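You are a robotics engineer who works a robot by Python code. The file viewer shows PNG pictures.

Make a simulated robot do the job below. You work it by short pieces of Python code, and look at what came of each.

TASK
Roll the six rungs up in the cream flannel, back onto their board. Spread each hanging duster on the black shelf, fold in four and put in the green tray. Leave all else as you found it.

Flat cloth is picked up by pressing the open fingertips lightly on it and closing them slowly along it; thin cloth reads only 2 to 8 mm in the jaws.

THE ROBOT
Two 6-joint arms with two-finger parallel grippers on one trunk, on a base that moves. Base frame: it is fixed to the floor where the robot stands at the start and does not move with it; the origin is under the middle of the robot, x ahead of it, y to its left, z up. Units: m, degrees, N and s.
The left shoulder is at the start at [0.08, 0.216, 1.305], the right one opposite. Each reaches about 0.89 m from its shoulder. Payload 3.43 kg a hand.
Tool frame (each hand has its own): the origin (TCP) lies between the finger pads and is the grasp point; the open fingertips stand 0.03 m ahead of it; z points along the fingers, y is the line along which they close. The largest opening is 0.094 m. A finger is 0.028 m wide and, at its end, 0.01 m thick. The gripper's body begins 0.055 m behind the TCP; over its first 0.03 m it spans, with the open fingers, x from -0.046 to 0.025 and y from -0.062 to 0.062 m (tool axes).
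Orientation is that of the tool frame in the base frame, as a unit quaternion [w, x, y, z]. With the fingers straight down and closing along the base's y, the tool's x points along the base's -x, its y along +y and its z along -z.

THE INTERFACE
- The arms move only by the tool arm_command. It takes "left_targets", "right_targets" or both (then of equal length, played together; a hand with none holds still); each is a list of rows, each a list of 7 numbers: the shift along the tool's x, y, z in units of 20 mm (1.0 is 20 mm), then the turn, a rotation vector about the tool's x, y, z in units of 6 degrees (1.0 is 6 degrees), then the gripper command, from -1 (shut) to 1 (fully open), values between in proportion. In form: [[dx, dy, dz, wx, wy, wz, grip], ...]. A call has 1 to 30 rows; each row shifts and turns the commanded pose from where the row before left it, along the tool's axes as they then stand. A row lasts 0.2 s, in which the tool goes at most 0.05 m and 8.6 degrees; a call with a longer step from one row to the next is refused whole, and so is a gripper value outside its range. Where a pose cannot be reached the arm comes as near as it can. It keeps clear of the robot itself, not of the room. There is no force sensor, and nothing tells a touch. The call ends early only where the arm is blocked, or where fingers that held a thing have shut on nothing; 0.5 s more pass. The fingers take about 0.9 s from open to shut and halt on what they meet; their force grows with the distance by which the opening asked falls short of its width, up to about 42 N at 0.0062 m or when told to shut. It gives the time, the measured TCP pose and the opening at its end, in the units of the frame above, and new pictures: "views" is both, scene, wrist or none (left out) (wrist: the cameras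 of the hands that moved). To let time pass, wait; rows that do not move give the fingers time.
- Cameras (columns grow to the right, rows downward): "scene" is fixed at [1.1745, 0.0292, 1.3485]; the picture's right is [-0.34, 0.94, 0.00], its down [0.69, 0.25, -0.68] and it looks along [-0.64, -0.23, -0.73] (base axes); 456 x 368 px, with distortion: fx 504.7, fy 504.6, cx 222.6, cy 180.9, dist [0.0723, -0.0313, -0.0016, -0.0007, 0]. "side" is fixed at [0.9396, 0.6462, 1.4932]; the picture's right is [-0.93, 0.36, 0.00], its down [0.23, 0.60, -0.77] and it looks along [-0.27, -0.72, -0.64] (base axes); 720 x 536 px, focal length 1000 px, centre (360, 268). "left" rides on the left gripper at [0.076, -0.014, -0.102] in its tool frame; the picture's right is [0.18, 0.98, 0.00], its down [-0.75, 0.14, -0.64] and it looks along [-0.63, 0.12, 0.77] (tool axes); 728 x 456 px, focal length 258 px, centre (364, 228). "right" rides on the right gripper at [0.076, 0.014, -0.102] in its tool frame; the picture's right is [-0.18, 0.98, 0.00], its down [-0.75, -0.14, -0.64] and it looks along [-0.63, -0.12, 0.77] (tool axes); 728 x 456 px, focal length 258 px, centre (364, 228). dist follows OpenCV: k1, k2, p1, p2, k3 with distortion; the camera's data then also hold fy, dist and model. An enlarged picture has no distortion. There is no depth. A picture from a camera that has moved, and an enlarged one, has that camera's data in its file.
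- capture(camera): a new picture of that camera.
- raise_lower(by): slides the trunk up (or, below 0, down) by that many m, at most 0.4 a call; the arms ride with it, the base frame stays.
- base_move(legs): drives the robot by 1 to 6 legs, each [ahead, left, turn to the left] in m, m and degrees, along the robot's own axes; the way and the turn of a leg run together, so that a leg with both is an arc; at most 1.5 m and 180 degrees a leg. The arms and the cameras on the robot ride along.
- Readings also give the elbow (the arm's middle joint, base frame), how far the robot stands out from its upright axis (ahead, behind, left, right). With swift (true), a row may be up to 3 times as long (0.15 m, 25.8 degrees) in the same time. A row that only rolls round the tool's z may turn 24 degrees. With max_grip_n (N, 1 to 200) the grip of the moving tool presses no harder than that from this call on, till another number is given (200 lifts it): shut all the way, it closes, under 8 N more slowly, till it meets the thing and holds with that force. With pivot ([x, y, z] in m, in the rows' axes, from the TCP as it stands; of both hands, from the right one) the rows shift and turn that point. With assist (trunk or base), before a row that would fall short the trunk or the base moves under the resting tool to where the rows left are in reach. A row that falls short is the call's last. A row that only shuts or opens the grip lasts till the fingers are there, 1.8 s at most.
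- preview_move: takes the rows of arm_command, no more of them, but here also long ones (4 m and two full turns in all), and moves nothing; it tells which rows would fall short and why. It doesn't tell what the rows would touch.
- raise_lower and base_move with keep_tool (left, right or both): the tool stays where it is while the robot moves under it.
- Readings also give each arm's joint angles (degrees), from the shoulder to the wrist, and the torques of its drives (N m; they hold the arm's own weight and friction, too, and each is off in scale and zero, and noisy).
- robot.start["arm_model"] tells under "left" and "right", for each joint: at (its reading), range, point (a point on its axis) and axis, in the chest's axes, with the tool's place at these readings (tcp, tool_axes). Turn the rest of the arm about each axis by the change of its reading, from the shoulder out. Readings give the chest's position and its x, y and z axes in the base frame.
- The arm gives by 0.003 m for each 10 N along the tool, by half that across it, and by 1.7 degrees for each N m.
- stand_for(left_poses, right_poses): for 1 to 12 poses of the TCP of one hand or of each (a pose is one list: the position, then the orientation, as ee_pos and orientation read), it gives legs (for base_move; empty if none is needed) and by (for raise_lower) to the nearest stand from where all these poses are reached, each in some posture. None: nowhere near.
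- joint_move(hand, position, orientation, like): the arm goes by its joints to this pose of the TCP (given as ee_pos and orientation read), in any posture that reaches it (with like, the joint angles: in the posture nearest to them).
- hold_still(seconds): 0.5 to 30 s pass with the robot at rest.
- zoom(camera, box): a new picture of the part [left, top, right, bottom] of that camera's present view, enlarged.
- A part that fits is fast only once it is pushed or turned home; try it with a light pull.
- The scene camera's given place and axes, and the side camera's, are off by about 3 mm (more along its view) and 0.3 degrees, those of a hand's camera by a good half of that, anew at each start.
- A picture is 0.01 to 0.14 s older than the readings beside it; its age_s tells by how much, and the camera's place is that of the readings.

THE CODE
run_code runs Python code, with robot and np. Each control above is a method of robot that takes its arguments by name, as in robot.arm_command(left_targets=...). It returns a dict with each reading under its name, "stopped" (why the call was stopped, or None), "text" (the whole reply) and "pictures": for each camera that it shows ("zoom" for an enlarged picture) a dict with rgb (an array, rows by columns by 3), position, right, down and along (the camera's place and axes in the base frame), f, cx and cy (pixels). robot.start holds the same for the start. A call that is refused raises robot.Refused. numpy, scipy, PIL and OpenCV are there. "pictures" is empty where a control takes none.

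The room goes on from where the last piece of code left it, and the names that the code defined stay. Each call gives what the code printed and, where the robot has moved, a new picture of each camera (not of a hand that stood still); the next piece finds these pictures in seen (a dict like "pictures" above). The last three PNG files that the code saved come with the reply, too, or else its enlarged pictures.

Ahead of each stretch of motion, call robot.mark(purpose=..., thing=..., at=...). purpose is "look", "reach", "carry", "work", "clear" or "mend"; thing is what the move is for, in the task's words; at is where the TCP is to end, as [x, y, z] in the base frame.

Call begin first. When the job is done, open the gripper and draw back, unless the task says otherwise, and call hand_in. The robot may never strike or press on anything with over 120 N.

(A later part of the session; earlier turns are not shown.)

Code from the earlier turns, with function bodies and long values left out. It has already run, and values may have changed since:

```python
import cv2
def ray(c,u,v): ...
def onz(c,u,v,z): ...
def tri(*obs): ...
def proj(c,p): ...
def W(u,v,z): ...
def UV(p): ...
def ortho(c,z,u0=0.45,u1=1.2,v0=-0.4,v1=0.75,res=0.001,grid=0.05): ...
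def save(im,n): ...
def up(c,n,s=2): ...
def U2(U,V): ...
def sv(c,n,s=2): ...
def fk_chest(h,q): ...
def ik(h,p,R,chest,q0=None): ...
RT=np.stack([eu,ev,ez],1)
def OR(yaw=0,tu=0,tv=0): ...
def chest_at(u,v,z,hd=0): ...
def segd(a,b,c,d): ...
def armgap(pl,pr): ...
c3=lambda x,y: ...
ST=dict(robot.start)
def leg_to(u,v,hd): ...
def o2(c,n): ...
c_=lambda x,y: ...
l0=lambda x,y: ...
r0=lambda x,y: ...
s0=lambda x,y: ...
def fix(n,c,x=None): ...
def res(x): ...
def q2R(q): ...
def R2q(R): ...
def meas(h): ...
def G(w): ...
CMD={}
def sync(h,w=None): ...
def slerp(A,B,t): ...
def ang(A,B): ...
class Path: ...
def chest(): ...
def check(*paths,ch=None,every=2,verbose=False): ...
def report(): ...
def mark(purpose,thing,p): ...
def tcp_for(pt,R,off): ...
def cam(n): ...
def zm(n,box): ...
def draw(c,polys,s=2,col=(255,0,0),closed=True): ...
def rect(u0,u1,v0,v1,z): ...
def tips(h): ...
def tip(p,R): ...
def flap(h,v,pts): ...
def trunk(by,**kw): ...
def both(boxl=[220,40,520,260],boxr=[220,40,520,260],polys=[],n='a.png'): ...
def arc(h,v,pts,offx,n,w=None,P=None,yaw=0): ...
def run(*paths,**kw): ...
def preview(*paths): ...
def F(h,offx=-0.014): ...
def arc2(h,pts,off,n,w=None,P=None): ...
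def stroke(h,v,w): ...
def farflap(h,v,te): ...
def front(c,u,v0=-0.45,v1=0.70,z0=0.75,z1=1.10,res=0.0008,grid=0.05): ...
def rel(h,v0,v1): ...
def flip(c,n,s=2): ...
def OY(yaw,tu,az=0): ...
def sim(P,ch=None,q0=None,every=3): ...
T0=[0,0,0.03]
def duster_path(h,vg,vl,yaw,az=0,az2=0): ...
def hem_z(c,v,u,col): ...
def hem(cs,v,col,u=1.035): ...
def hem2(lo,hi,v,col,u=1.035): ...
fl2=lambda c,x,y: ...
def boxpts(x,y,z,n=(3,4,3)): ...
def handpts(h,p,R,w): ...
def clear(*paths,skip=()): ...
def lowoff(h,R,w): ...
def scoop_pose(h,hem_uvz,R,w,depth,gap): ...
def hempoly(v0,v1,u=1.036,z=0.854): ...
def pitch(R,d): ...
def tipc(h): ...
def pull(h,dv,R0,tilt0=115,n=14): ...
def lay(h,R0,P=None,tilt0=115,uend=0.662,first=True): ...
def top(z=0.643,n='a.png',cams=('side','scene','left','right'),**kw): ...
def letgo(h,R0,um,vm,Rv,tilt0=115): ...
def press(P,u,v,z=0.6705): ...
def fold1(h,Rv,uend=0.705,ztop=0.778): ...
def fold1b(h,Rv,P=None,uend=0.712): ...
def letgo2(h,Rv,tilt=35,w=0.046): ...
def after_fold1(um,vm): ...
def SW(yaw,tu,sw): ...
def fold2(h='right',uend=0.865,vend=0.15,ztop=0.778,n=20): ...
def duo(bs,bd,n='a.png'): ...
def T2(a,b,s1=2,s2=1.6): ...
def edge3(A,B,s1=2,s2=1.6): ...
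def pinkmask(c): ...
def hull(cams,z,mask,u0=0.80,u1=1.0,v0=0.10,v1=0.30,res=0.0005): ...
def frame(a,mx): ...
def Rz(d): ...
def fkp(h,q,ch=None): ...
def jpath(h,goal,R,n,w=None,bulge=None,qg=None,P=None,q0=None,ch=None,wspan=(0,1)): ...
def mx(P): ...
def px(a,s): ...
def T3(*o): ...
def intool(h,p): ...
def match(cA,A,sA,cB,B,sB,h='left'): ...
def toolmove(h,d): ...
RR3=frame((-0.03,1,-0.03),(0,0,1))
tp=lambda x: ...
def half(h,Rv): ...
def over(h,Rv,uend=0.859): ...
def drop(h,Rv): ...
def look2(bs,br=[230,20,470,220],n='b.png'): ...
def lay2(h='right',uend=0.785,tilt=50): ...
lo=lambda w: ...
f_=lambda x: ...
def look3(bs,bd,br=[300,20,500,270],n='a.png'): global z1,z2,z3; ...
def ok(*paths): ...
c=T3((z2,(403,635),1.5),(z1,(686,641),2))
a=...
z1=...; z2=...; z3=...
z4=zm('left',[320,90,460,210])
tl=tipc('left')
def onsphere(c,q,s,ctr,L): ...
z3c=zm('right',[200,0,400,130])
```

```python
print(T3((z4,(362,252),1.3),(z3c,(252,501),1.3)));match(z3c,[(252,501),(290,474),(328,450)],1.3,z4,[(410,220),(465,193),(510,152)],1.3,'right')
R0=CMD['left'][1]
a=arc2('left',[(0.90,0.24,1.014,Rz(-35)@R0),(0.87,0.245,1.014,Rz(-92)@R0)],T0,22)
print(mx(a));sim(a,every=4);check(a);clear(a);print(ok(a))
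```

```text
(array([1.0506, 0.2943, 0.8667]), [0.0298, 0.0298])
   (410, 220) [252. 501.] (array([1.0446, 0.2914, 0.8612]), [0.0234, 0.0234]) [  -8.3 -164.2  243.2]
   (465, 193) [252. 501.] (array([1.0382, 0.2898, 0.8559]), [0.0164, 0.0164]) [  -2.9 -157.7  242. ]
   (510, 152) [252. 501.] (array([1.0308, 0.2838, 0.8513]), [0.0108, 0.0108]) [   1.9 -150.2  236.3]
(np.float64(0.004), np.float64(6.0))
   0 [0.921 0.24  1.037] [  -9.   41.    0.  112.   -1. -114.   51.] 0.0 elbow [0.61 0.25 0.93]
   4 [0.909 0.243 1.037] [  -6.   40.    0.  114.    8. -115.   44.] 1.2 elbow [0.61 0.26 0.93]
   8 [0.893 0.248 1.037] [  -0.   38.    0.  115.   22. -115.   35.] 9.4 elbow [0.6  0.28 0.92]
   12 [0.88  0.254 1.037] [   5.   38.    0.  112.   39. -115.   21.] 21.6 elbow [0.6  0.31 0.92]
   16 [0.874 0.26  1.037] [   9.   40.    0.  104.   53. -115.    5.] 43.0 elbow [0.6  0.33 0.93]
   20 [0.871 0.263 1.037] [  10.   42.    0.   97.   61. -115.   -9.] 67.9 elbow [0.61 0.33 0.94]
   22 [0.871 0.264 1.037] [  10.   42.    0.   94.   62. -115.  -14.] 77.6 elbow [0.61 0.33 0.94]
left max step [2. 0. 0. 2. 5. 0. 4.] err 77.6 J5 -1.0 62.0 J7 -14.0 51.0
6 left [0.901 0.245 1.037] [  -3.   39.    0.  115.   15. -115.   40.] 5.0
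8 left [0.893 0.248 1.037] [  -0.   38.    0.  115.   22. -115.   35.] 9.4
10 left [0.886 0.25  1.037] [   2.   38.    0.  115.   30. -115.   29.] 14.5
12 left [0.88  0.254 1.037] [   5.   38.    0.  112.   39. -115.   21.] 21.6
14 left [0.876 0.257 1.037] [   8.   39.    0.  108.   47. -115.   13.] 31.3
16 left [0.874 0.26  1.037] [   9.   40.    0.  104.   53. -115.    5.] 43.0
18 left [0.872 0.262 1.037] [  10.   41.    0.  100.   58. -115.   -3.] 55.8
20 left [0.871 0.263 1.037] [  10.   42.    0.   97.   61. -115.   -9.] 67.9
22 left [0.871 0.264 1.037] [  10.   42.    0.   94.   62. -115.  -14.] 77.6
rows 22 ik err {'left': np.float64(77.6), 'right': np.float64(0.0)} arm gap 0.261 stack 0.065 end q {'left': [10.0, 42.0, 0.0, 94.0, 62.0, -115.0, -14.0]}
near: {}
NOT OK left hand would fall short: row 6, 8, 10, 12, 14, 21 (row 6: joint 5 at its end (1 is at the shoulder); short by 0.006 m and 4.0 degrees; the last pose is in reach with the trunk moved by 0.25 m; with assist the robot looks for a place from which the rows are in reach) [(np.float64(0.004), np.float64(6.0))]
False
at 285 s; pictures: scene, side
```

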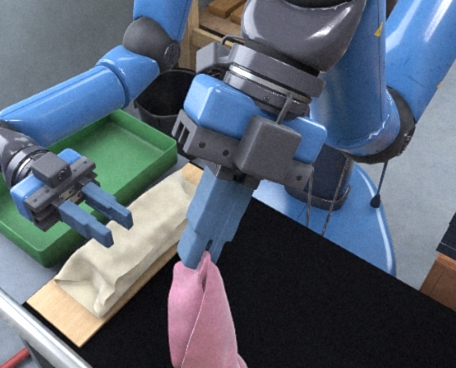

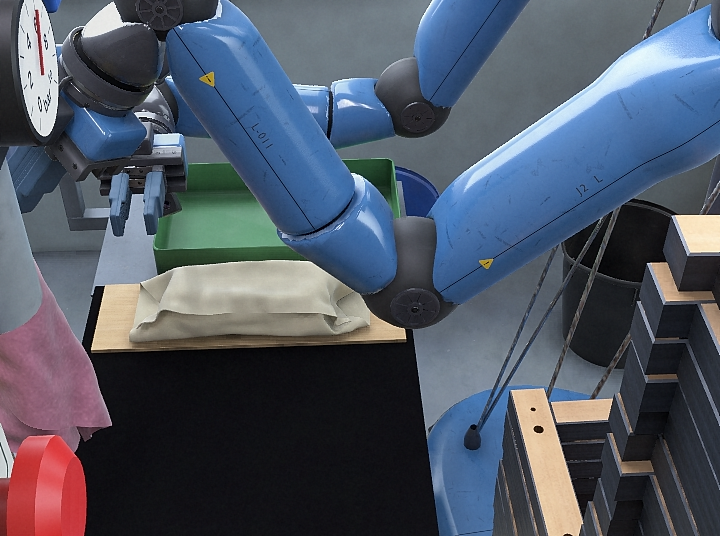

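```python
a=arc2('left',[(0.90,0.228,1.014,OY(14,48,-14))],T0,10)
print(mx(a));sim(a,every=0)
if ok(a):
    run(a);ST.update(robot.hold_still(seconds=4))
    z3=zm('right',[230,0,510,260]);z1=zm('scene',[110,200,290,368]);z2=zm('side',[0,240,200,480]);sv(z3,'c.png',1.6);sv(z1,'a.png',2);sv(z2,'b.png',1.3)
```

```text
(np.float64(0.005), np.float64(5.9))
left max step [1. 1. 0. 2. 2. 1. 5.] err 0.0 J5 -1.0 13.0 J7 7.0 51.0
left [0.8792 0.2347 1.034 ] err [ 0.8  1.3 -0.1] ang 0.4 w 0.0019 q [  -4.   32.    0.  125.   13. -110.    7.] tq [-0.3, 14.82, -0.26, 4.49, 0.07, 0.85, -0.11]
right [0.8873 0.0434 0.8602] err [ 1.4 -1.6 -0.7] ang 0.2 w 0.0231 q [  6.  22.   0.  76.  88. -90. -82.] tq [-0.73, 10.98, -1.26, 9.66, 1.33, 0.17, 0.11]
t 287.1 chest [0.2965 0.0305 1.1815] stopped None
at 291 s; pictures: scene, left, side, c.png, a.png, b.png
```

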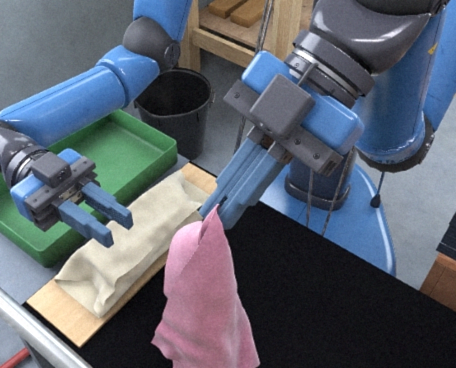

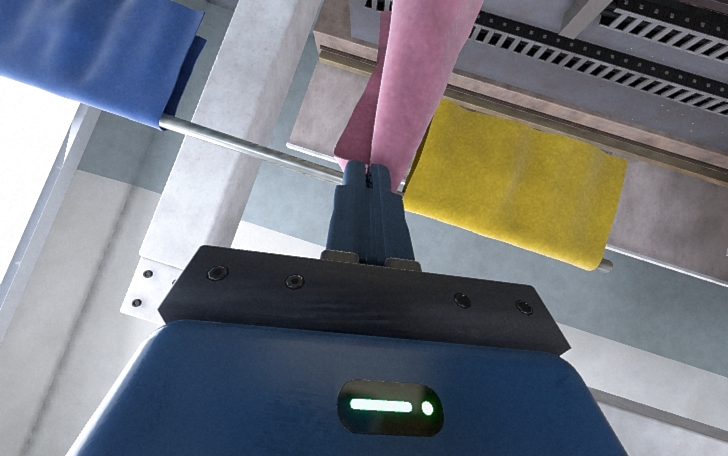

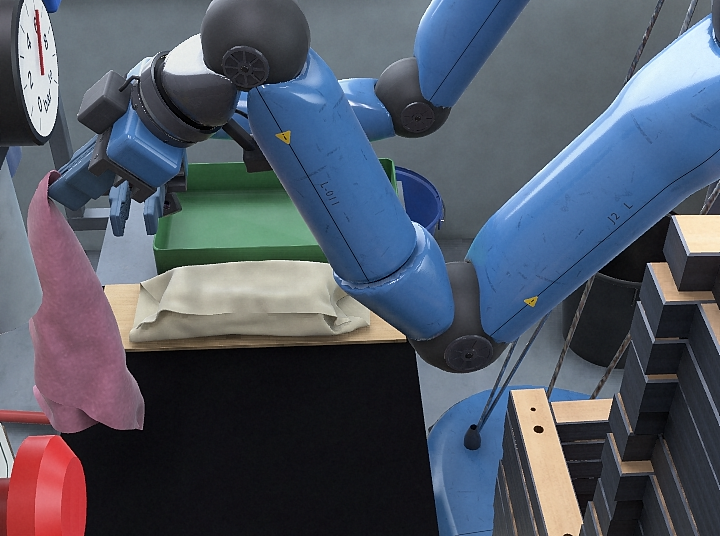

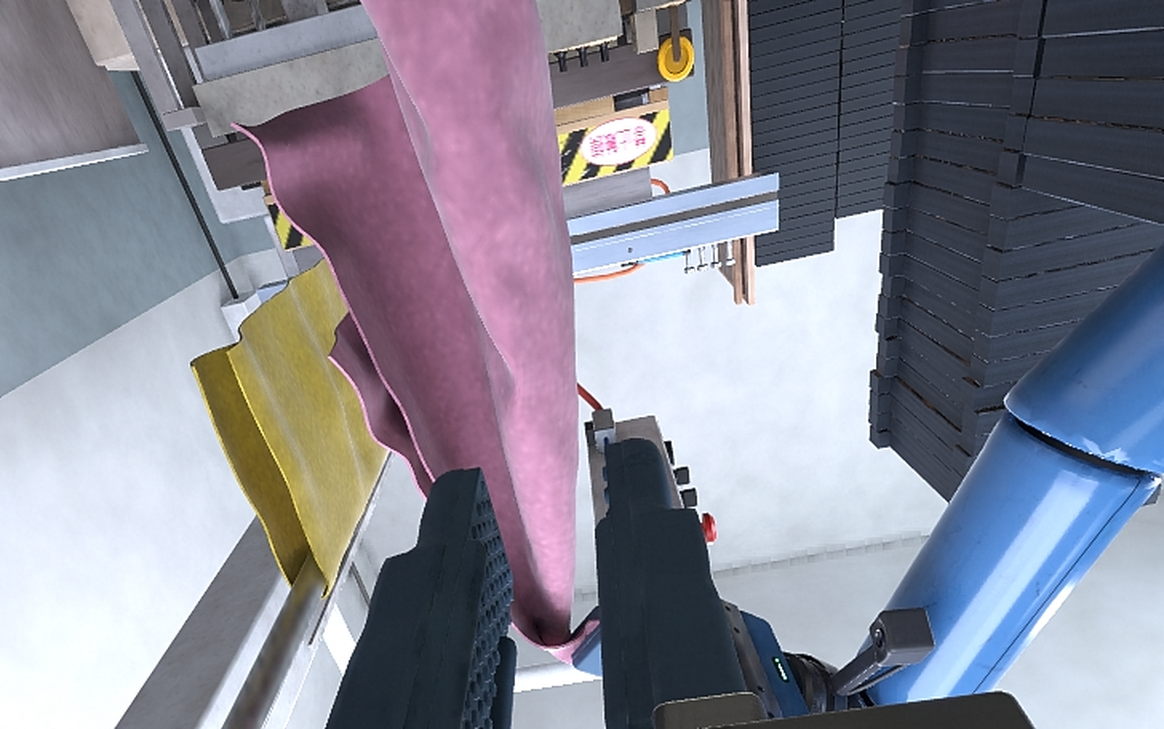

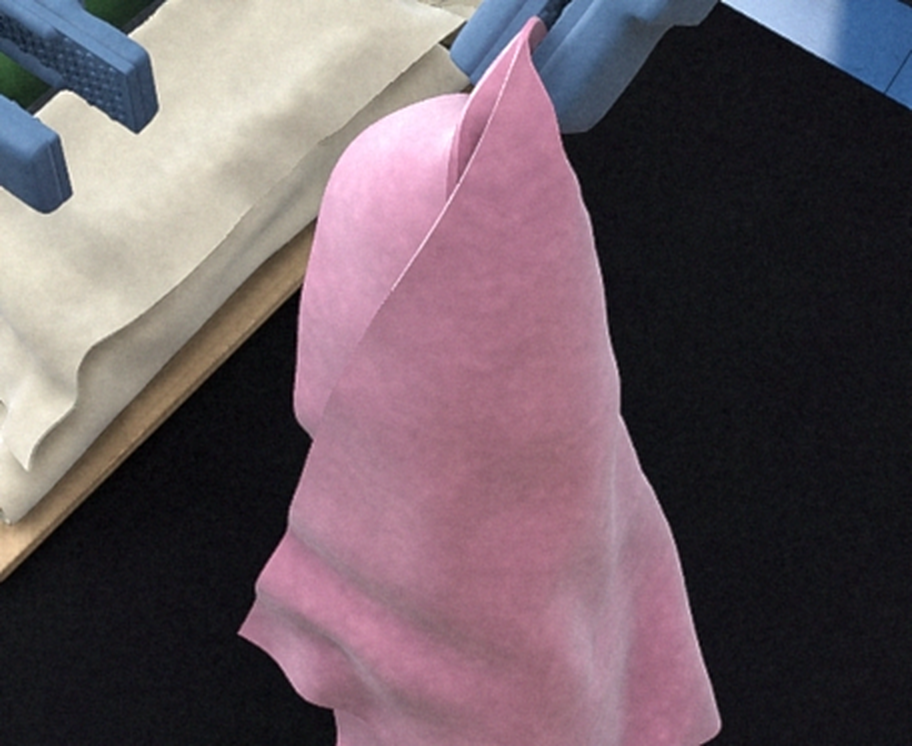

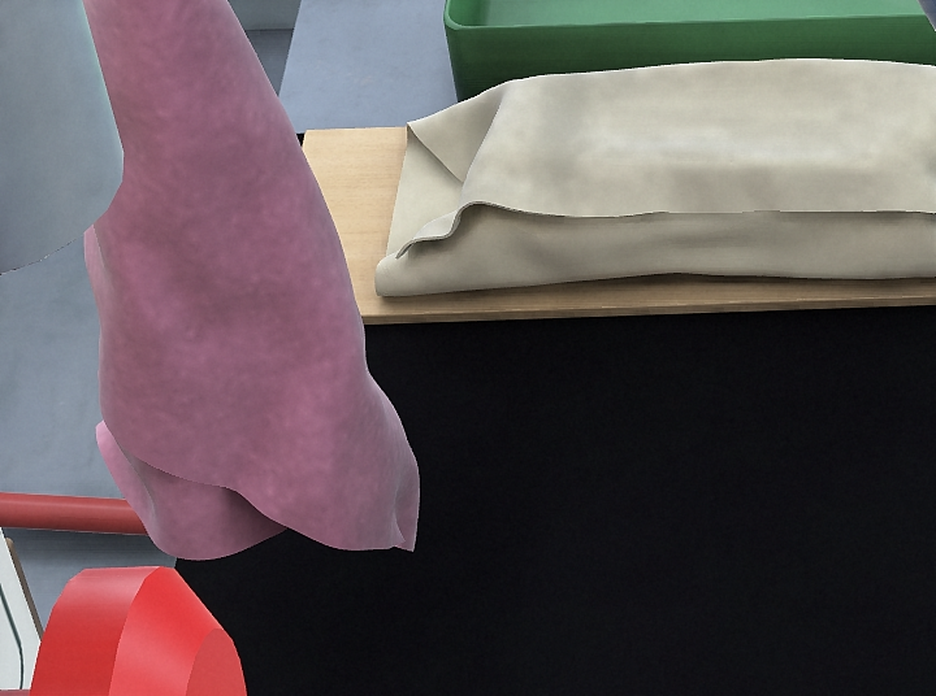

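```python
c1=T3((z1,(238,634),2),(z3,(330,358),1.6));print(c1,intool('right',c1[0]))
print('hem');match(z1,[(238,634),(257,588),(288,528),(312,440),(345,365),(400,275)],2,z3,[(350,385),(372,435),(405,460),(426,495)],1.6,'right')
print('bottom');match(z1,[(238,634),(275,660),(300,695),(335,708)],2,z3,[(336,335),(348,314)],1.6,'right')
print('side layer');
for q in [(233,124),(270,180),(322,250),(352,320),(400,410)]:
    o,d=ray(z3,*px(q,1.6));t,R=meas('right');oo=R.T@(o-t);dd=R.T@d;print(q,[((oo+dd*(zz-oo[2])/dd[2])*1000).round(0).tolist() for zz in (0.12,0.15,0.18)])
print(onsphere(z3,(233,124),1.6,tipc('left'),0.245))
z3c=zm('right',[270,70,390,200]);sv(z3c,'c.png',1.3)
```

```text
(array([0.9637, 0.1948, 0.8508]), [0.0001, 0.0001]) [  5.  -80.7 149.4]
hem
   (350, 385) [248. 609.] (array([0.961 , 0.1968, 0.8614]), [0.0, 0.0]) [ -5.7 -78.  151.1]
   (372, 435) [258. 586.] (array([0.962 , 0.2035, 0.8827]), [0.0, 0.0]) [-27.2 -79.1 157.2]
   (405, 460) [285. 534.] (array([0.9535, 0.2052, 0.8954]), [0.0, 0.0]) [-39.9 -70.7 158.8]
   (426, 495) [297. 495.] (array([0.951 , 0.2084, 0.9129]), [0.0001, 0.0001]) [-57.5 -68.2 161.5]
bottom
   (336, 335) [275. 660.] (array([0.9618, 0.2039, 0.846 ]), [0.0, 0.0]) [  9.5 -79.  158.6]
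   (348, 314) [334. 708.] (array([0.9608, 0.2213, 0.8436]), [0.0004, 0.0004]) [ 11.4 -78.5 176.1]
side layer
(233, 124) [[72.0, -71.0, 120.0], [72.0, -82.0, 150.0], [72.0, -94.0, 180.0]]
(270, 180) [[59.0, -67.0, 120.0], [57.0, -78.0, 150.0], [55.0, -89.0, 180.0]]
(322, 250) [[41.0, -60.0, 120.0], [37.0, -70.0, 150.0], [32.0, -80.0, 180.0]]
(352, 320) [[22.0, -59.0, 120.0], [15.0, -69.0, 150.0], [8.0, -79.0, 180.0]]
(400, 410) [[-6.0, -54.0, 120.0], [-17.0, -63.0, 150.0], [-28.0, -73.0, 180.0]]
(array([0.954, 0.161, 0.785]), array([0.981, 0.238, 0.783]))
at 291 s; pictures: c.png
```

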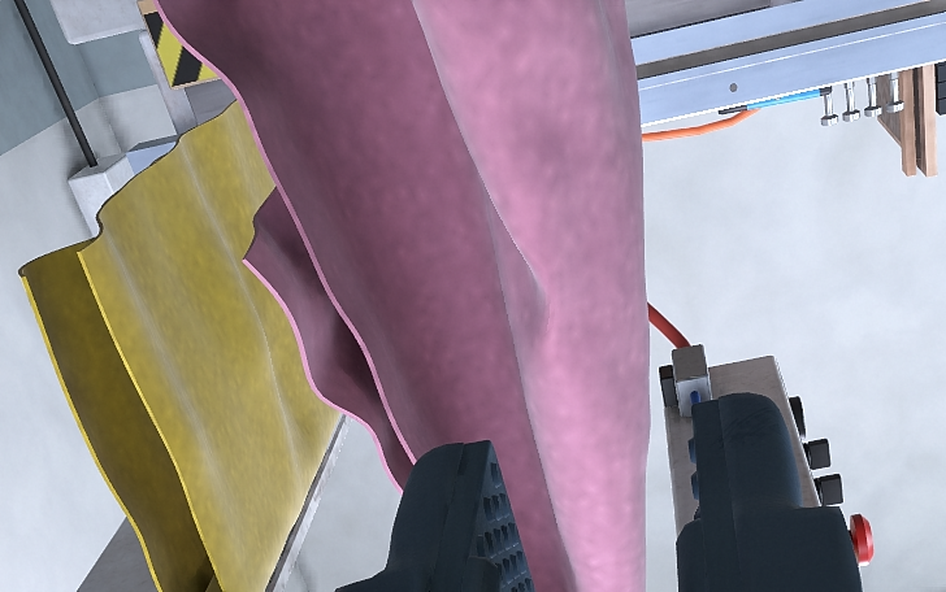

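```python
d=np.array([-0.038,-0.012,-0.012]);a=Path('left').to(CMD['left'][0]+d,n=7).wait(2)
cc=c1[0]+d;print(cc)
b=Path('right').to(tcp_for(cc+[0.004,-0.045,0.017],RR3,T0),w=0.018,n=9)
sim(a,every=0);sim(b,every=0);clear(a,b)
if ok(a,b):
    mark('mend','pink duster, reach for the second hem corner',b.last[0]);run(a,b);ST.update(robot.hold_still(seconds=3))
    z3=zm('right',[280,70,440,230]);z1=zm('scene',[120,250,240,368]);sv(z3,'c.png',1.4);sv(z1,'a.png',2)
```

```text
[0.9257 0.1828 0.8388]
left max step [0. 1. 0. 1. 0. 0. 0.] err 0.0 J5 12.0 13.0 J7 7.0 8.0
right max step [1. 1. 0. 2. 0. 1. 1.] err 0.0 J5 88.0 88.0 J7 -88.0 -82.0
near: {}
left [0.8414 0.2227 1.0221] err [1.1 1.4 0. ] ang 0.3 w 0.0019 q [  -6.   27.    0.  132.   12. -112.    8.] tq [-0.3, 14.21, 0.09, 4.54, 0.11, 0.82, -0.16]
right [0.9325 0.1063 0.856 ] err [ 1.9 -1.6 -0.7] ang 0.3 w 0.0172 q [ -1.  32.   0.  59.  88. -84. -89.] tq [-0.44, 12.89, -1.14, 10.08, 1.3, 0.08, 0.14]
t 293.7 chest [0.2964 0.0305 1.1815] stopped None
at 297 s; pictures: scene, right, left, side, c.png, a.png
```

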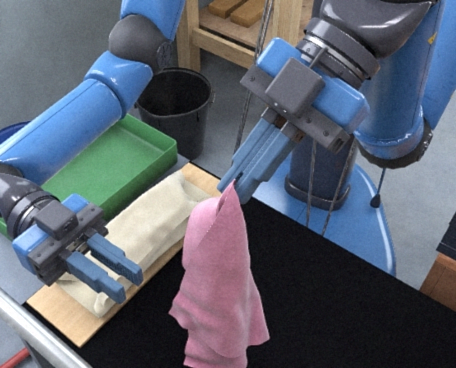

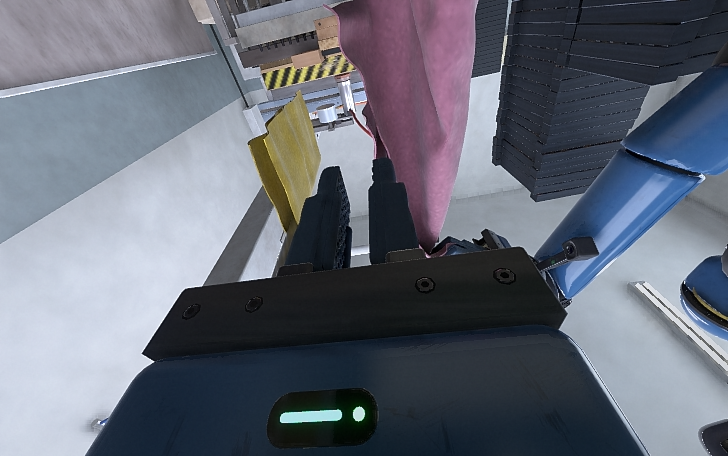

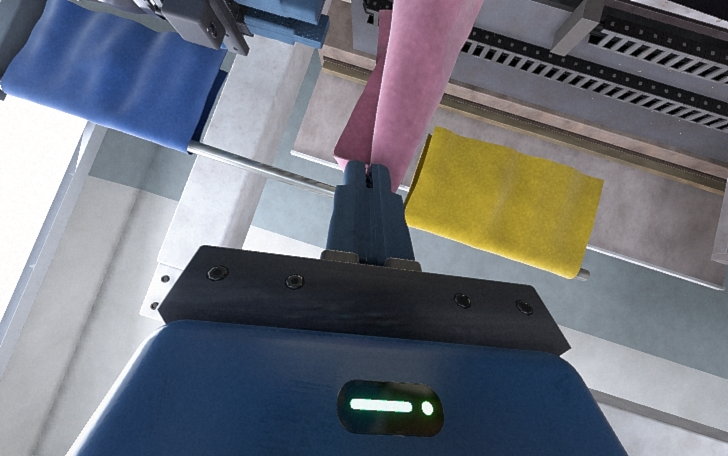

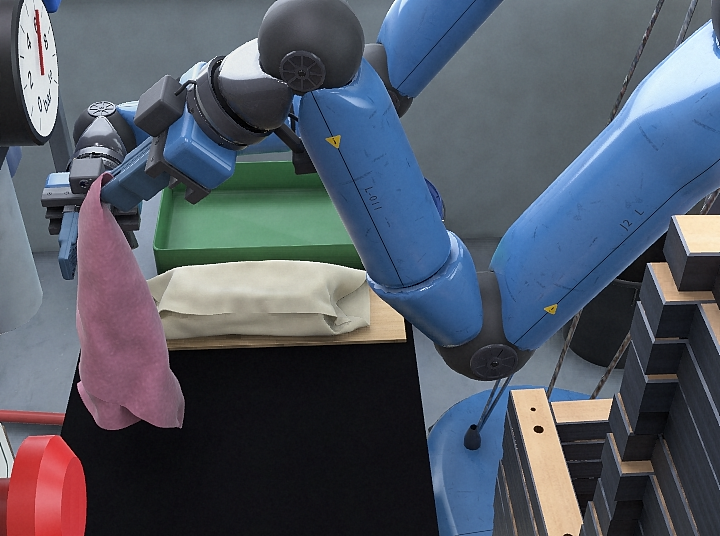

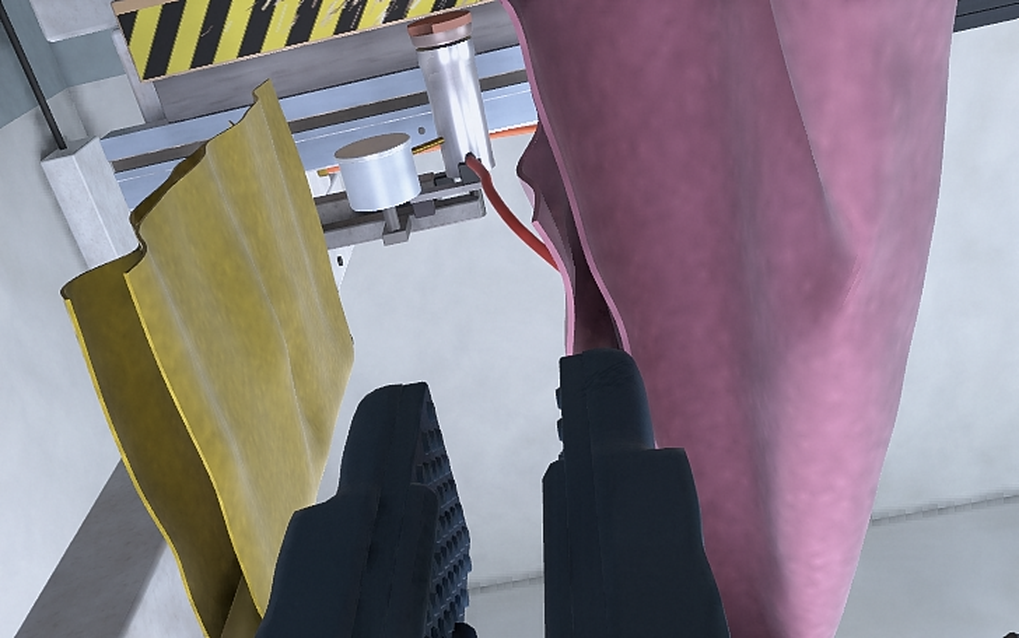

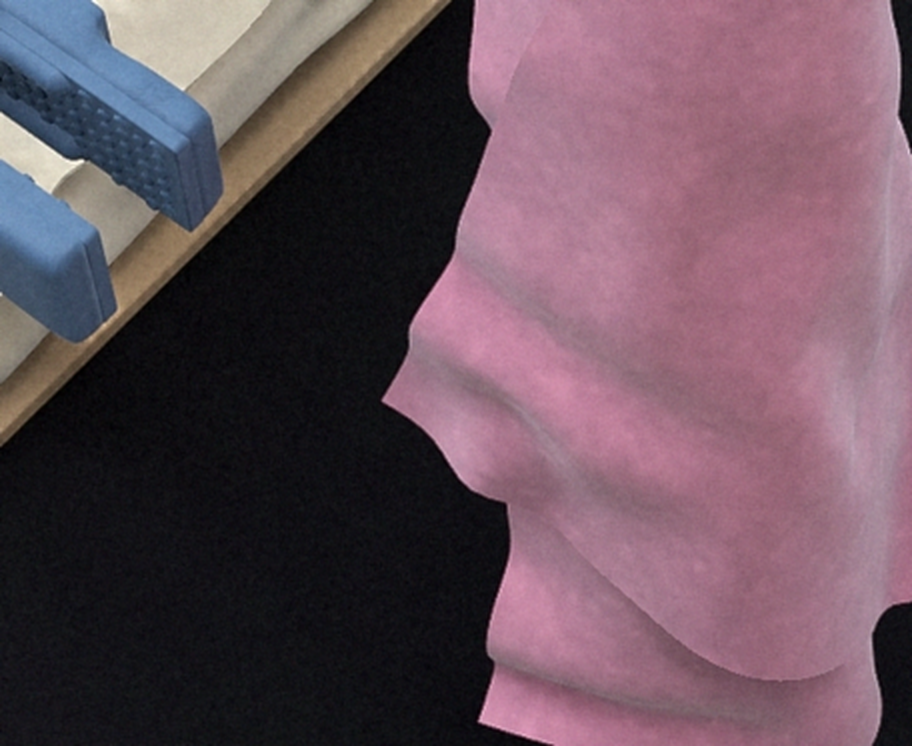

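```python
c1=T3((z1,(383,401),2),(z3,(533,222),1.4));print(c1,intool('right',c1[0]))
print('hem');match(z1,[(383,401),(408,345),(412,325),(455,250),(470,190),(492,130)],2,z3,[(552,250),(568,285),(571,320),(570,352)],1.4,'right')
print('bottom');match(z1,[(383,401),(425,430),(465,485),(505,502)],2,z3,[(533,195),(518,168),(538,125)],1.4,'right')
print('side edge');match(z1,[(479,722),(494,668),(487,645),(510,540),(507,500)],2,z3,[(510,10),(530,75),(545,130),(575,200)],1.4,'right')
for q in [(580,225),(595,275),(620,325),(630,355)]:
    o,d=ray(z3,*px(q,1.4));t,R=meas('right');oo=R.T@(o-t);dd=R.T@d;print(q,[((oo+dd*(zz-oo[2])/dd[2])*1000).round(0).tolist() for zz in (0.06,0.075,0.09)])
```

```text
(array([0.9249, 0.182 , 0.839 ]), [0.0005, 0.0005]) [14.9  5.1 76.5]
hem
   (552, 250) [391. 384.] (array([0.923 , 0.183 , 0.8444]), [0.0001, 0.0001]) [ 9.5  7.  77.4]
   (568, 285) [401. 360.] (array([0.9212, 0.1845, 0.8515]), [0.0001, 0.0001]) [ 2.3  8.8 78.8]
   (571, 320) [406. 349.] (array([0.9218, 0.1869, 0.859 ]), [0.0001, 0.0001]) [-5.2  8.1 80.9]
   (570, 352) [409. 339.] (array([0.9229, 0.1892, 0.8661]), [0.0, 0.0]) [-12.4   7.   83. ]
bottom
   (533, 195) [437. 447.] (array([0.9247, 0.1946, 0.8379]), [0.0, 0.0]) [15.6  4.9 89.1]
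   (518, 168) [465. 485.] (array([0.9264, 0.2018, 0.8348]), [0.0003, 0.0003]) [18.5  3.  96.3]
   (538, 125) [448. 462.] (array([0.9217, 0.1935, 0.8265]), [0.0, 0.0]) [27.1  7.9 88.4]
side edge
   (510, 10) [507. 554.] (array([0.9232, 0.207 , 0.8106]), [0.0001, 0.0001]) [ 42.6   5.9 102.3]
   (530, 75) [509. 522.] (array([0.9218, 0.207 , 0.8211]), [0.0, 0.0]) [ 32.1   7.4 102. ]
   (545, 130) [507. 500.] (array([0.9214, 0.2073, 0.8303]), [0.0007, 0.0007]) [ 22.9   7.8 102.1]
   (575, 200) [507. 500.] (array([0.9215, 0.2109, 0.8429]), [0.0048, 0.0048]) [ 10.2   7.6 105.4]
(580, 225) [[19.0, 13.0, 60.0], [14.0, 13.0, 75.0], [9.0, 12.0, 90.0]]
(595, 275) [[10.0, 14.0, 60.0], [5.0, 14.0, 75.0], [-1.0, 14.0, 90.0]]
(620, 325) [[1.0, 17.0, 60.0], [-5.0, 17.0, 75.0], [-12.0, 17.0, 90.0]]
(630, 355) [[-4.0, 18.0, 60.0], [-11.0, 18.0, 75.0], [-18.0, 18.0, 90.0]]
at 297 s; pictures: none, as the robot has not moved
```

```python
g=toolmove('right',(-1,7,68));m=toolmove('right',(-1,7,34))
b=Path('right').to(m,n=3,ease=False).to(g,n=5).to(w=0,n=2,ease=False).wait(3)
mark('mend','pink duster, grip the second hem corner',g);run(b)
z3=zm('right',[290,90,440,240]);z1=zm('scene',[120,250,240,368]);save(np.hstack([f_(z1),f_(z3)]),'a.png')
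tl=tipc('left');tr=tipc('right');print(tl,tr,np.linalg.norm(tl-tr))
RLe=OR(-90,66);RRe=OR(90,66)
a=arc2('left',[(0.885,0.25,0.99,slerp(CMD['left'][1],RLe,0.55)),(0.92,0.286,0.925,RLe)],T0,20).wait(2)
b=arc2('right',[(0.925,0.125,0.862,slerp(CMD['right'][1],RRe,0.5)),(0.92,0.080,0.925,RRe)],T0,20)
print([round(float(np.linalg.norm(tp(x)-tp(y))),3) for x,y in zip(a.P,b.P)]);print(mx(a),mx(b));sim(a,every=0);sim(b,every=0);check(a,b);clear(a,b)
```

```text
left [0.8415 0.2229 1.022 ] err [ 1.1  1.5 -0.1] ang 0.3 w 0.0019 q [  -6.   27.    0.  132.   12. -112.    8.] tq [-0.16, 14.06, -0.06, 4.57, 0.09, 0.78, -0.13]
right [0.9238 0.1739 0.8548] err [ 2.2 -1.7 -0.9] ang 0.3 w 0.0019 q [ -8.  33.   0.  57.  88. -77. -90.] tq [-0.72, 13.72, -1.16, 9.98, 1.34, 0.05, 0.1]
t 300.7 chest [0.2965 0.0305 1.1815] stopped None
[0.862 0.216 1.002] [0.9207 0.2056 0.8548] 0.15883859848660878
[0.159, 0.159, 0.16, 0.162, 0.164, 0.167, 0.171, 0.174, 0.177, 0.18, 0.182, 0.183, 0.184, 0.185, 0.186, 0.188, 0.191, 0.194, 0.198, 0.202, 0.206]
(np.float64(0.009), np.float64(7.5)) (np.float64(0.008), np.float64(6.7))
left max step [1. 1. 0. 1. 2. 3. 8.] err 0.0 J5 0.0 12.0 J7 -94.0 8.0
right max step [3. 2. 0. 5. 8. 1. 2.] err 0.0 J5 -37.0 88.0 J7 -89.0 -60.0
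rows 22 ik err {'left': np.float64(0.0), 'right': np.float64(0.0)} arm gap 0.191 stack 0.112 end q {'left': [-2.0, 10.0, 0.0, 123.0, 5.0, -67.0, -94.0], 'right': [-33.0, 15.0, 0.0, 116.0, -37.0, -75.0, -60.0]}
near: {}
at 301 s; pictures: scene, right, side, a.png
```

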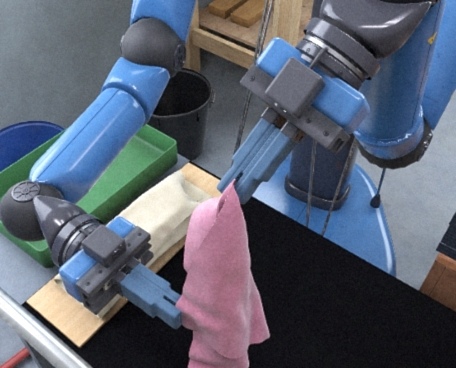

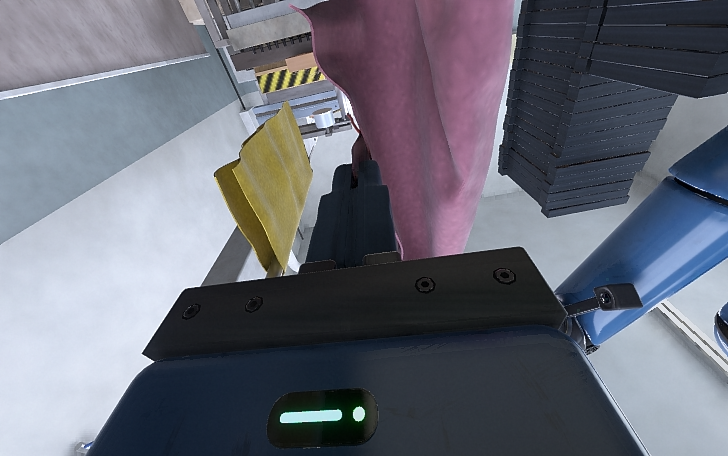

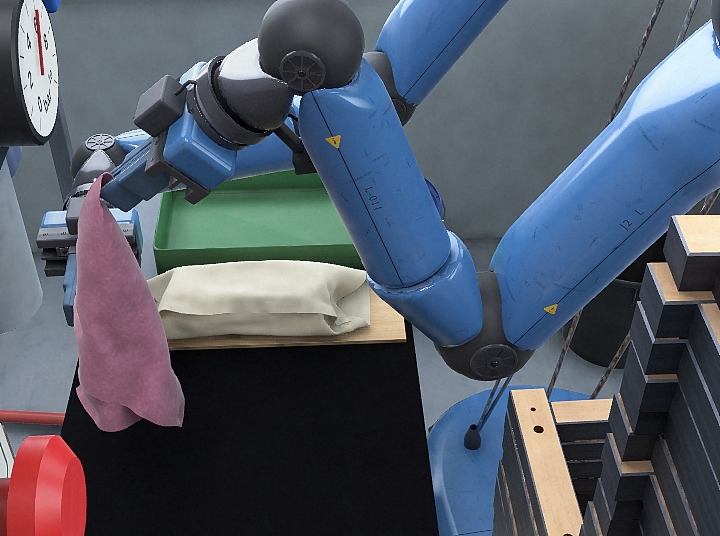

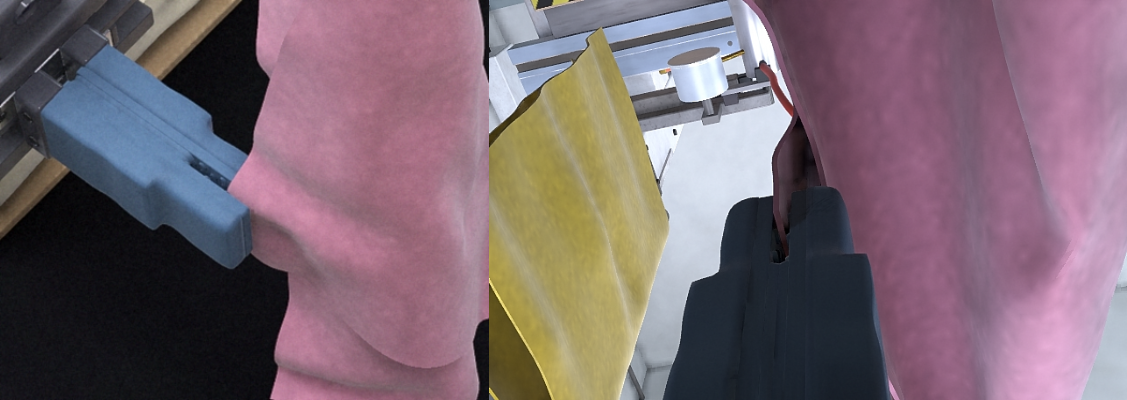

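```python
if ok(a,b):
    mark('mend','pink duster, open it out between both hands',b.last[0]);run(a,b)
    duo([90,220,320,368],[20,260,290,536])
```

```text
left [0.8933 0.2869 0.9368] err [ 0.7  0.9 -0.4] ang 0.5 w 0.0019 q [ -2.  10.   0. 123.   5. -67. -94.] tq [0.14, 12.02, -0.09, 7.18, -0.01, 0.98, -0.06]
right [0.8938 0.0781 0.9365] err [ 1.2 -1.9 -0.7] ang 0.4 w 0.0019 q [-32.  15.   0. 116. -37. -75. -60.] tq [-0.43, 9.17, -1.07, 9.77, -0.27, 1.08, 0.07]
t 305.4 chest [0.2964 0.0305 1.1815] stopped None
at 306 s; pictures: scene, right, left, side, a.png
```

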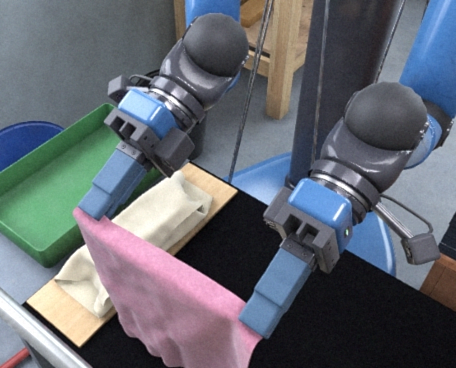

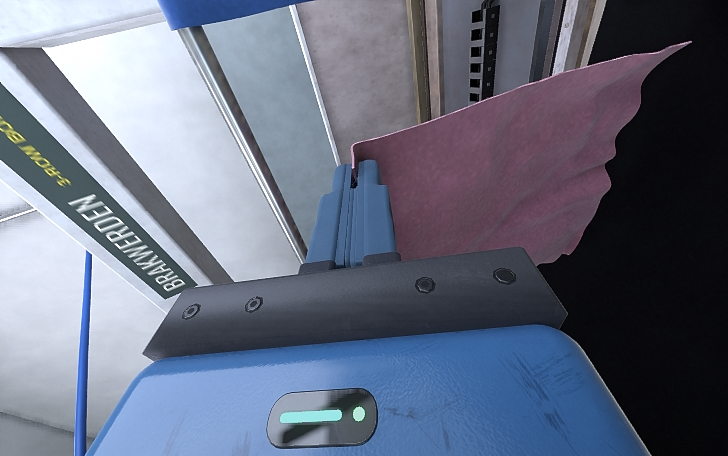

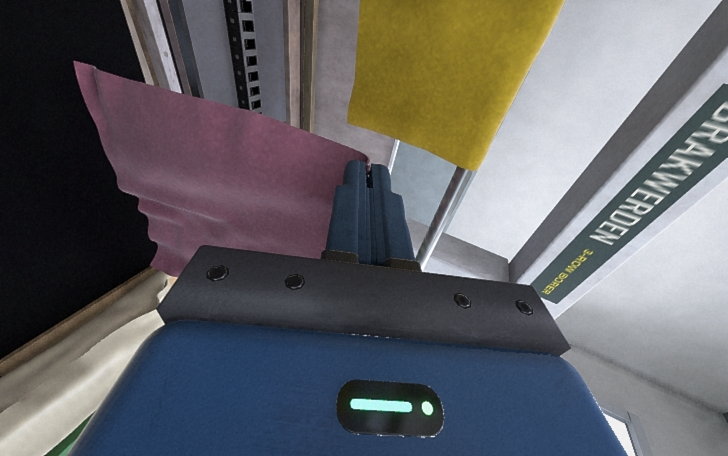

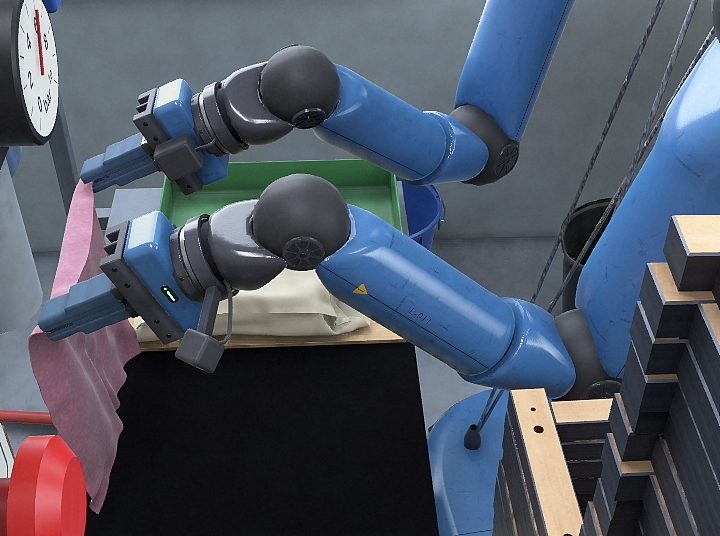

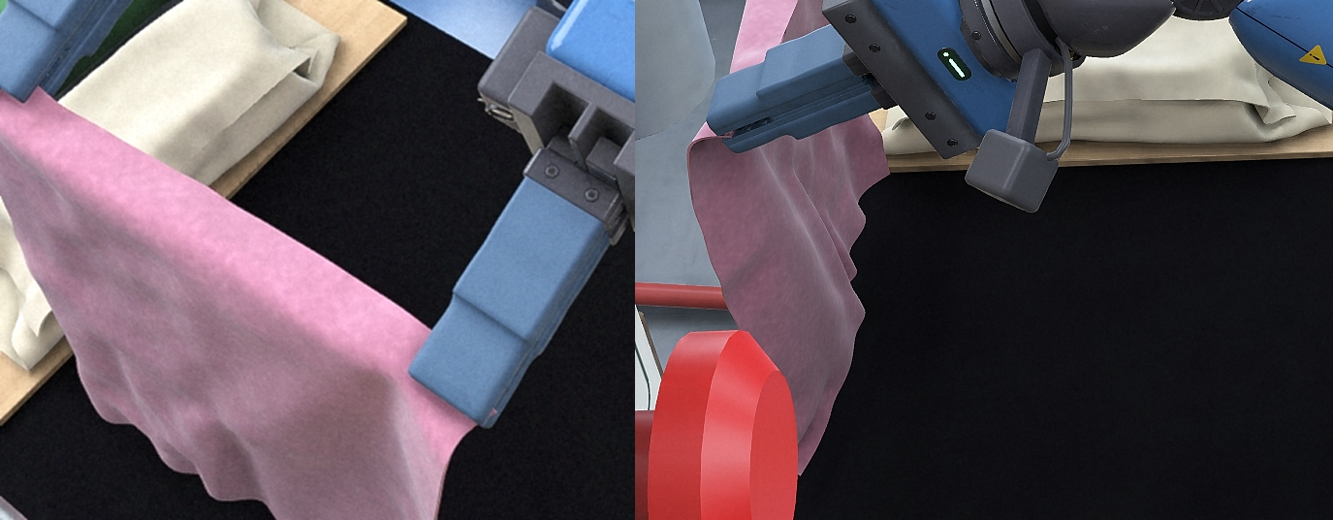

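```python
def static(pl,Rl,pr,Rr,w=0.05,ch=None,ql=[0,10,0,100,0,-95,0],qr=[-35,25,0,75,0,-95,-130]):
    ch=ch or chest();out={}
    q1,e1,P1=ik('left',RT@tcp_for(pl,Rl,T0),Rl,ch,ql);q2,e2,P2=ik('right',RT@tcp_for(pr,Rr,T0),Rr,ch,qr)
    A,B=[np.vstack(list(handpts(h,tcp_for(p,R,T0),R,w).values())) for h,p,R in (('left',pl,Rl),('right',pr,Rr))]
    print('L',q1.round(),round(e1,1),'R',q2.round(),round(e2,1),'armgap',round(armgap(P1,P2),3),'hands',round(np.linalg.norm(A[:,None]-B[None],axis=2).min(),3),'wristL',(P1[5]@RT).round(2),'wristR',(P2[5]@RT).round(2))
for c_,rot,tl_ in [((0.77,0.178),0,0),((0.77,0.178),0,8),((0.80,0.178),0,8),((0.77,0.19),-10,0),((0.77,0.19),-10,6),((0.80,0.19),-10,6),((0.77,0.2),-20,0)]:
    e=np.array([np.cos(np.radians(rot)),np.sin(np.radians(rot)),0]);c3_=np.array([*c_,0.641])
    print(c_,rot,tl_,end=' ');static(c3_-0.061*e,OY(0,tl_,rot),c3_+0.061*e,OY(180,0,rot))
```

```text
(0.77, 0.178) 0 0 L [ -19.    3.    0.  104.   -0. -107.   12.] 0.0 R [ -32.   34.    0.   57.   -0.  -92. -141.] 0.0 armgap 0.078 hands 0.03 wristL [0.71 0.18 0.88] wristR [0.83 0.18 0.88]
(0.77, 0.178) 0 8 L [-20.  -2.   0. 109.  -2. -99.  13.] 0.0 R [ -32.   34.    0.   57.   -0.  -92. -141.] 0.0 armgap 0.099 hands 0.043 wristL [0.68 0.18 0.87] wristR [0.83 0.18 0.88]
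(0.8, 0.178) 0 8 L [-19.   2.   0. 104.  -2. -98.  12.] 0.0 R [ -30.   40.    0.   47.   -0.  -87. -143.] 0.0 armgap 0.097 hands 0.043 wristL [0.71 0.18 0.87] wristR [0.86 0.18 0.88]
(0.77, 0.19) -10 0 L [ -16.    2.    0.  104.   -0. -107.   -2.] 0.0 R [ -32.   35.    0.   57.   -0.  -92. -130.] 0.0 armgap 0.093 hands 0.03 wristL [0.71 0.2  0.88] wristR [0.83 0.18 0.88]
(0.77, 0.19) -10 6 L [ -16.   -2.    0.  109.    0. -101.   -2.] 0.0 R [ -32.   35.    0.   57.   -0.  -92. -130.] 0.0 armgap 0.112 hands 0.04 wristL [0.69 0.2  0.87] wristR [0.83 0.18 0.88]
(0.8, 0.19) -10 6 L [ -15.    3.    0.  103.    0. -100.   -2.] 0.0 R [ -30.   40.    0.   47.   -0.  -87. -132.] 0.0 armgap 0.11 hands 0.04 wristL [0.72 0.2  0.87] wristR [0.86 0.18 0.88]
(0.77, 0.2) -20 0 L [ -12.    2.    0.  104.   -0. -107.  -15.] 0.0 R [ -33.   34.    0.   58.   -0.  -92. -120.] 0.0 armgap 0.106 hands 0.03 wristL [0.71 0.22 0.88] wristR [0.83 0.18 0.88]
at 306 s; pictures: none, as the robot has not moved
```

```python
class LF:
    def __init__(s,c,rot): s.c=np.array([c[0],c[1],0.]);s.rot=rot;a=np.radians(rot);s.e=np.array([np.cos(a),np.sin(a),0]);s.f=np.array([-np.sin(a),np.cos(a),0])
    def p(s,a,t,z): return s.c+a*s.e+t*s.f+np.array([0,0,z])
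    def k(s,a,t,z,yaw,tu): return (*s.p(a,t,z),OY(yaw,tu,s.rot))
    def loc(s,p): d=np.array(p)-s.c;return np.array([d@s.e,d@s.f,p[2]]).round(4)
    def view(s,z=0.644,cams=('side','scene','left','right'),a0=-0.12,a1=0.12,t0=-0.16,t1=0.16,res=0.0007,n='a.png',grid=0.02):
        A=np.arange(a1,a0,-res);T=np.arange(t1,t0,-res);AA,TT=np.meshgrid(A,T,indexing='ij');pts=((s.c+AA[...,None]*s.e+TT[...,None]*s.f+np.array([0,0,z])).reshape(-1,3))@RT.T;I=[]
        for nm in cams:
            c=cam(nm)
            if nm in('side','scene'):
                q=proj(c,pts);H,Wd=c['rgb'].shape[:2];c=zm(nm,[max(q[:,0].min(),0),max(q[:,1].min(),0),min(q[:,0].max(),Wd),min(q[:,1].max(),H)])
            q=proj(c,pts).astype(np.float32);q[((pts-np.array(c['position']))@np.array(c['along']))<0.01]=-10;q=q.reshape(len(A),len(T),2)
            im=cv2.remap(np.ascontiguousarray(c['rgb']),q[...,0],q[...,1],cv2.INTER_CUBIC)
            for x in np.arange(np.ceil(a0/grid)*grid,a1,grid):
                r=int(round((a1-x)/res))
                if 0<=r<im.shape[0]: im[r,::5]=(255,0,0);cv2.putText(im,f'{x*100:.0f}',(2,r-2),0,0.38,(255,255,0),1)
            for x in np.arange(np.ceil(t0/grid)*grid,t1,grid):
                r=int(round((t1-x)/res))
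                if 0<=r<im.shape[1]: im[::5,r]=(255,0,0);cv2.putText(im,f'{x*100:.0f}',(r+1,12),0,0.33,(255,255,0),1)
            I.append(im)
        save(np.hstack(I) if len(I)<4 else np.vstack([np.hstack(I[:2]),np.hstack(I[2:])]),n)
L=LF((0.77,0.192),-10);SG={'left':1,'right':-1}
def half2(h,dz=0):
    t=SG[h]*0.1025;y=-90*SG[h]
    return arc2(h,[L.k(0.078,t,0.92+dz,y,63),L.k(0.02,t,0.872+dz,y,56),L.k(-0.063,t,0.79+dz,y,42),L.k(-0.106,t,0.752+dz,y,31)],T0,21)
a=half2('left');b=half2('right',-0.007);sim(a,every=0);sim(b,every=0);check(a,b);clear(a,b)
if ok(a,b):
    mark('mend','pink duster, lay it out on the shelf again',b.last[0]);run(a,b);L.view()
```

```text
left max step [2. 2. 0. 2. 4. 2. 3.] err 0.0 J5 5.0 20.0 J7 -115.0 -94.0
right max step [2. 1. 0. 1. 3. 3. 2.] err 0.0 J5 -52.0 -32.0 J7 -60.0 -26.0
rows 21 ik err {'left': np.float64(0.0), 'right': np.float64(0.0)} arm gap 0.181 stack 0.053 end q {'left': [13.0, -16.0, 0.0, 136.0, 15.0, -93.0, -115.0], 'right': [-60.0, -0.0, 0.0, 120.0, -32.0, -109.0, -26.0]}
near: {'left body stack': (0.002, 20)}
NOT OK right hand would fall short: row 15, 16, 17, 18, 19, 20, 21 (row 15: the arm would meet the robot's body; short by 0.007 m and 1.0 degrees; another posture of the arm reaches the last pose; with assist the robot looks for a place from which the rows are in reach) [(np.float64(0.019), np.float64(2.7)), (np.float64(0.02), np.float64(2.7))]
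at 307 s; pictures: scene, side
```

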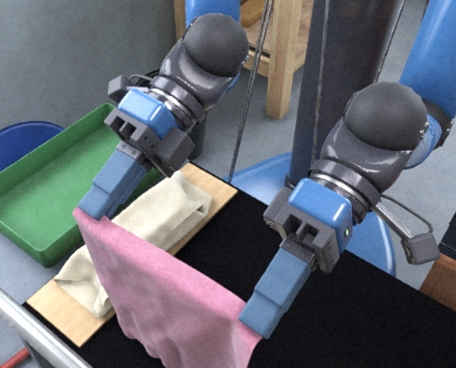

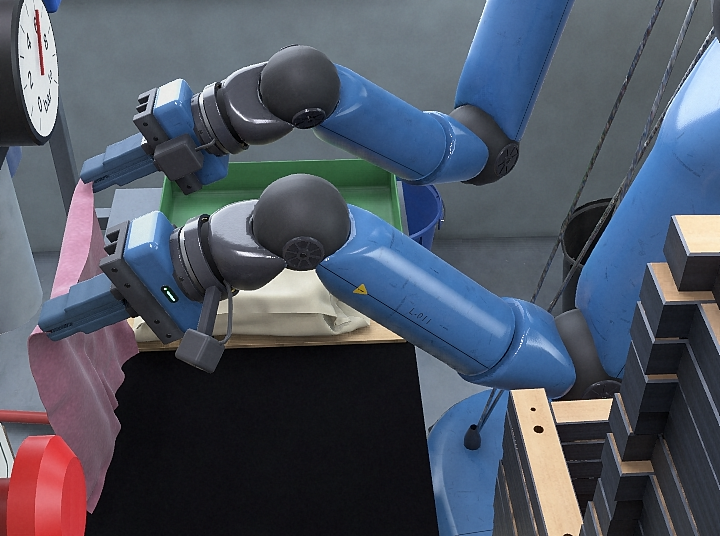

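```python
L=LF((0.805,0.187),-10)
def half2(h,dz=0):
    t=SG[h]*0.1025;y=-90*SG[h];K=lambda s_,z,tu:(*L.p(s_,t,z+dz),OR(y-10,tu))
    return arc2(h,[K(0.076,0.918,63),K(0.02,0.872,56),K(-0.063,0.79,41),K(-0.104,0.752,29)],T0,19)
a=half2('left');b=half2('right',-0.007);sim(a,every=0);sim(b,every=0);check(a,b);clear(a,b)
if ok(a,b):
    mark('mend','pink duster, lay it out on the shelf again',b.last[0]);run(a,b);L.view()
```

```text
left max step [1. 2. 0. 1. 1. 3. 3.] err 0.0 J5 3.0 6.0 J7 -110.0 -94.0
right max step [2. 2. 0. 2. 2. 2. 3.] err 0.0 J5 -40.0 -25.0 J7 -60.0 -31.0
rows 19 ik err {'left': np.float64(0.0), 'right': np.float64(0.0)} arm gap 0.193 stack 0.088 end q {'left': [4.0, -10.0, 0.0, 132.0, 5.0, -94.0, -110.0], 'right': [-52.0, -1.0, 0.0, 122.0, -25.0, -104.0, -31.0]}
near: {}
left [0.7066 0.3081 0.7782] err [ 0.8  2.1 -0. ] ang 0.4 w 0.0019 q [   5.  -10.    0.  132.    6.  -94. -110.] tq [0.16, 5.37, 0.17, 7.02, 0.05, 0.44, -0.13]
right [0.6711 0.103  0.7716] err [ 0.9 -1.2  0.4] ang 0.3 w 0.0019 q [ -51.   -0.    0.  122.  -25. -104.  -31.] tq [0.05, 5.65, -1.16, 8.84, -0.11, 0.49, 0.04]
t 311.1 chest [0.2964 0.0306 1.1815] stopped None
at 311 s; pictures: scene, right, left, side, a.png
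```

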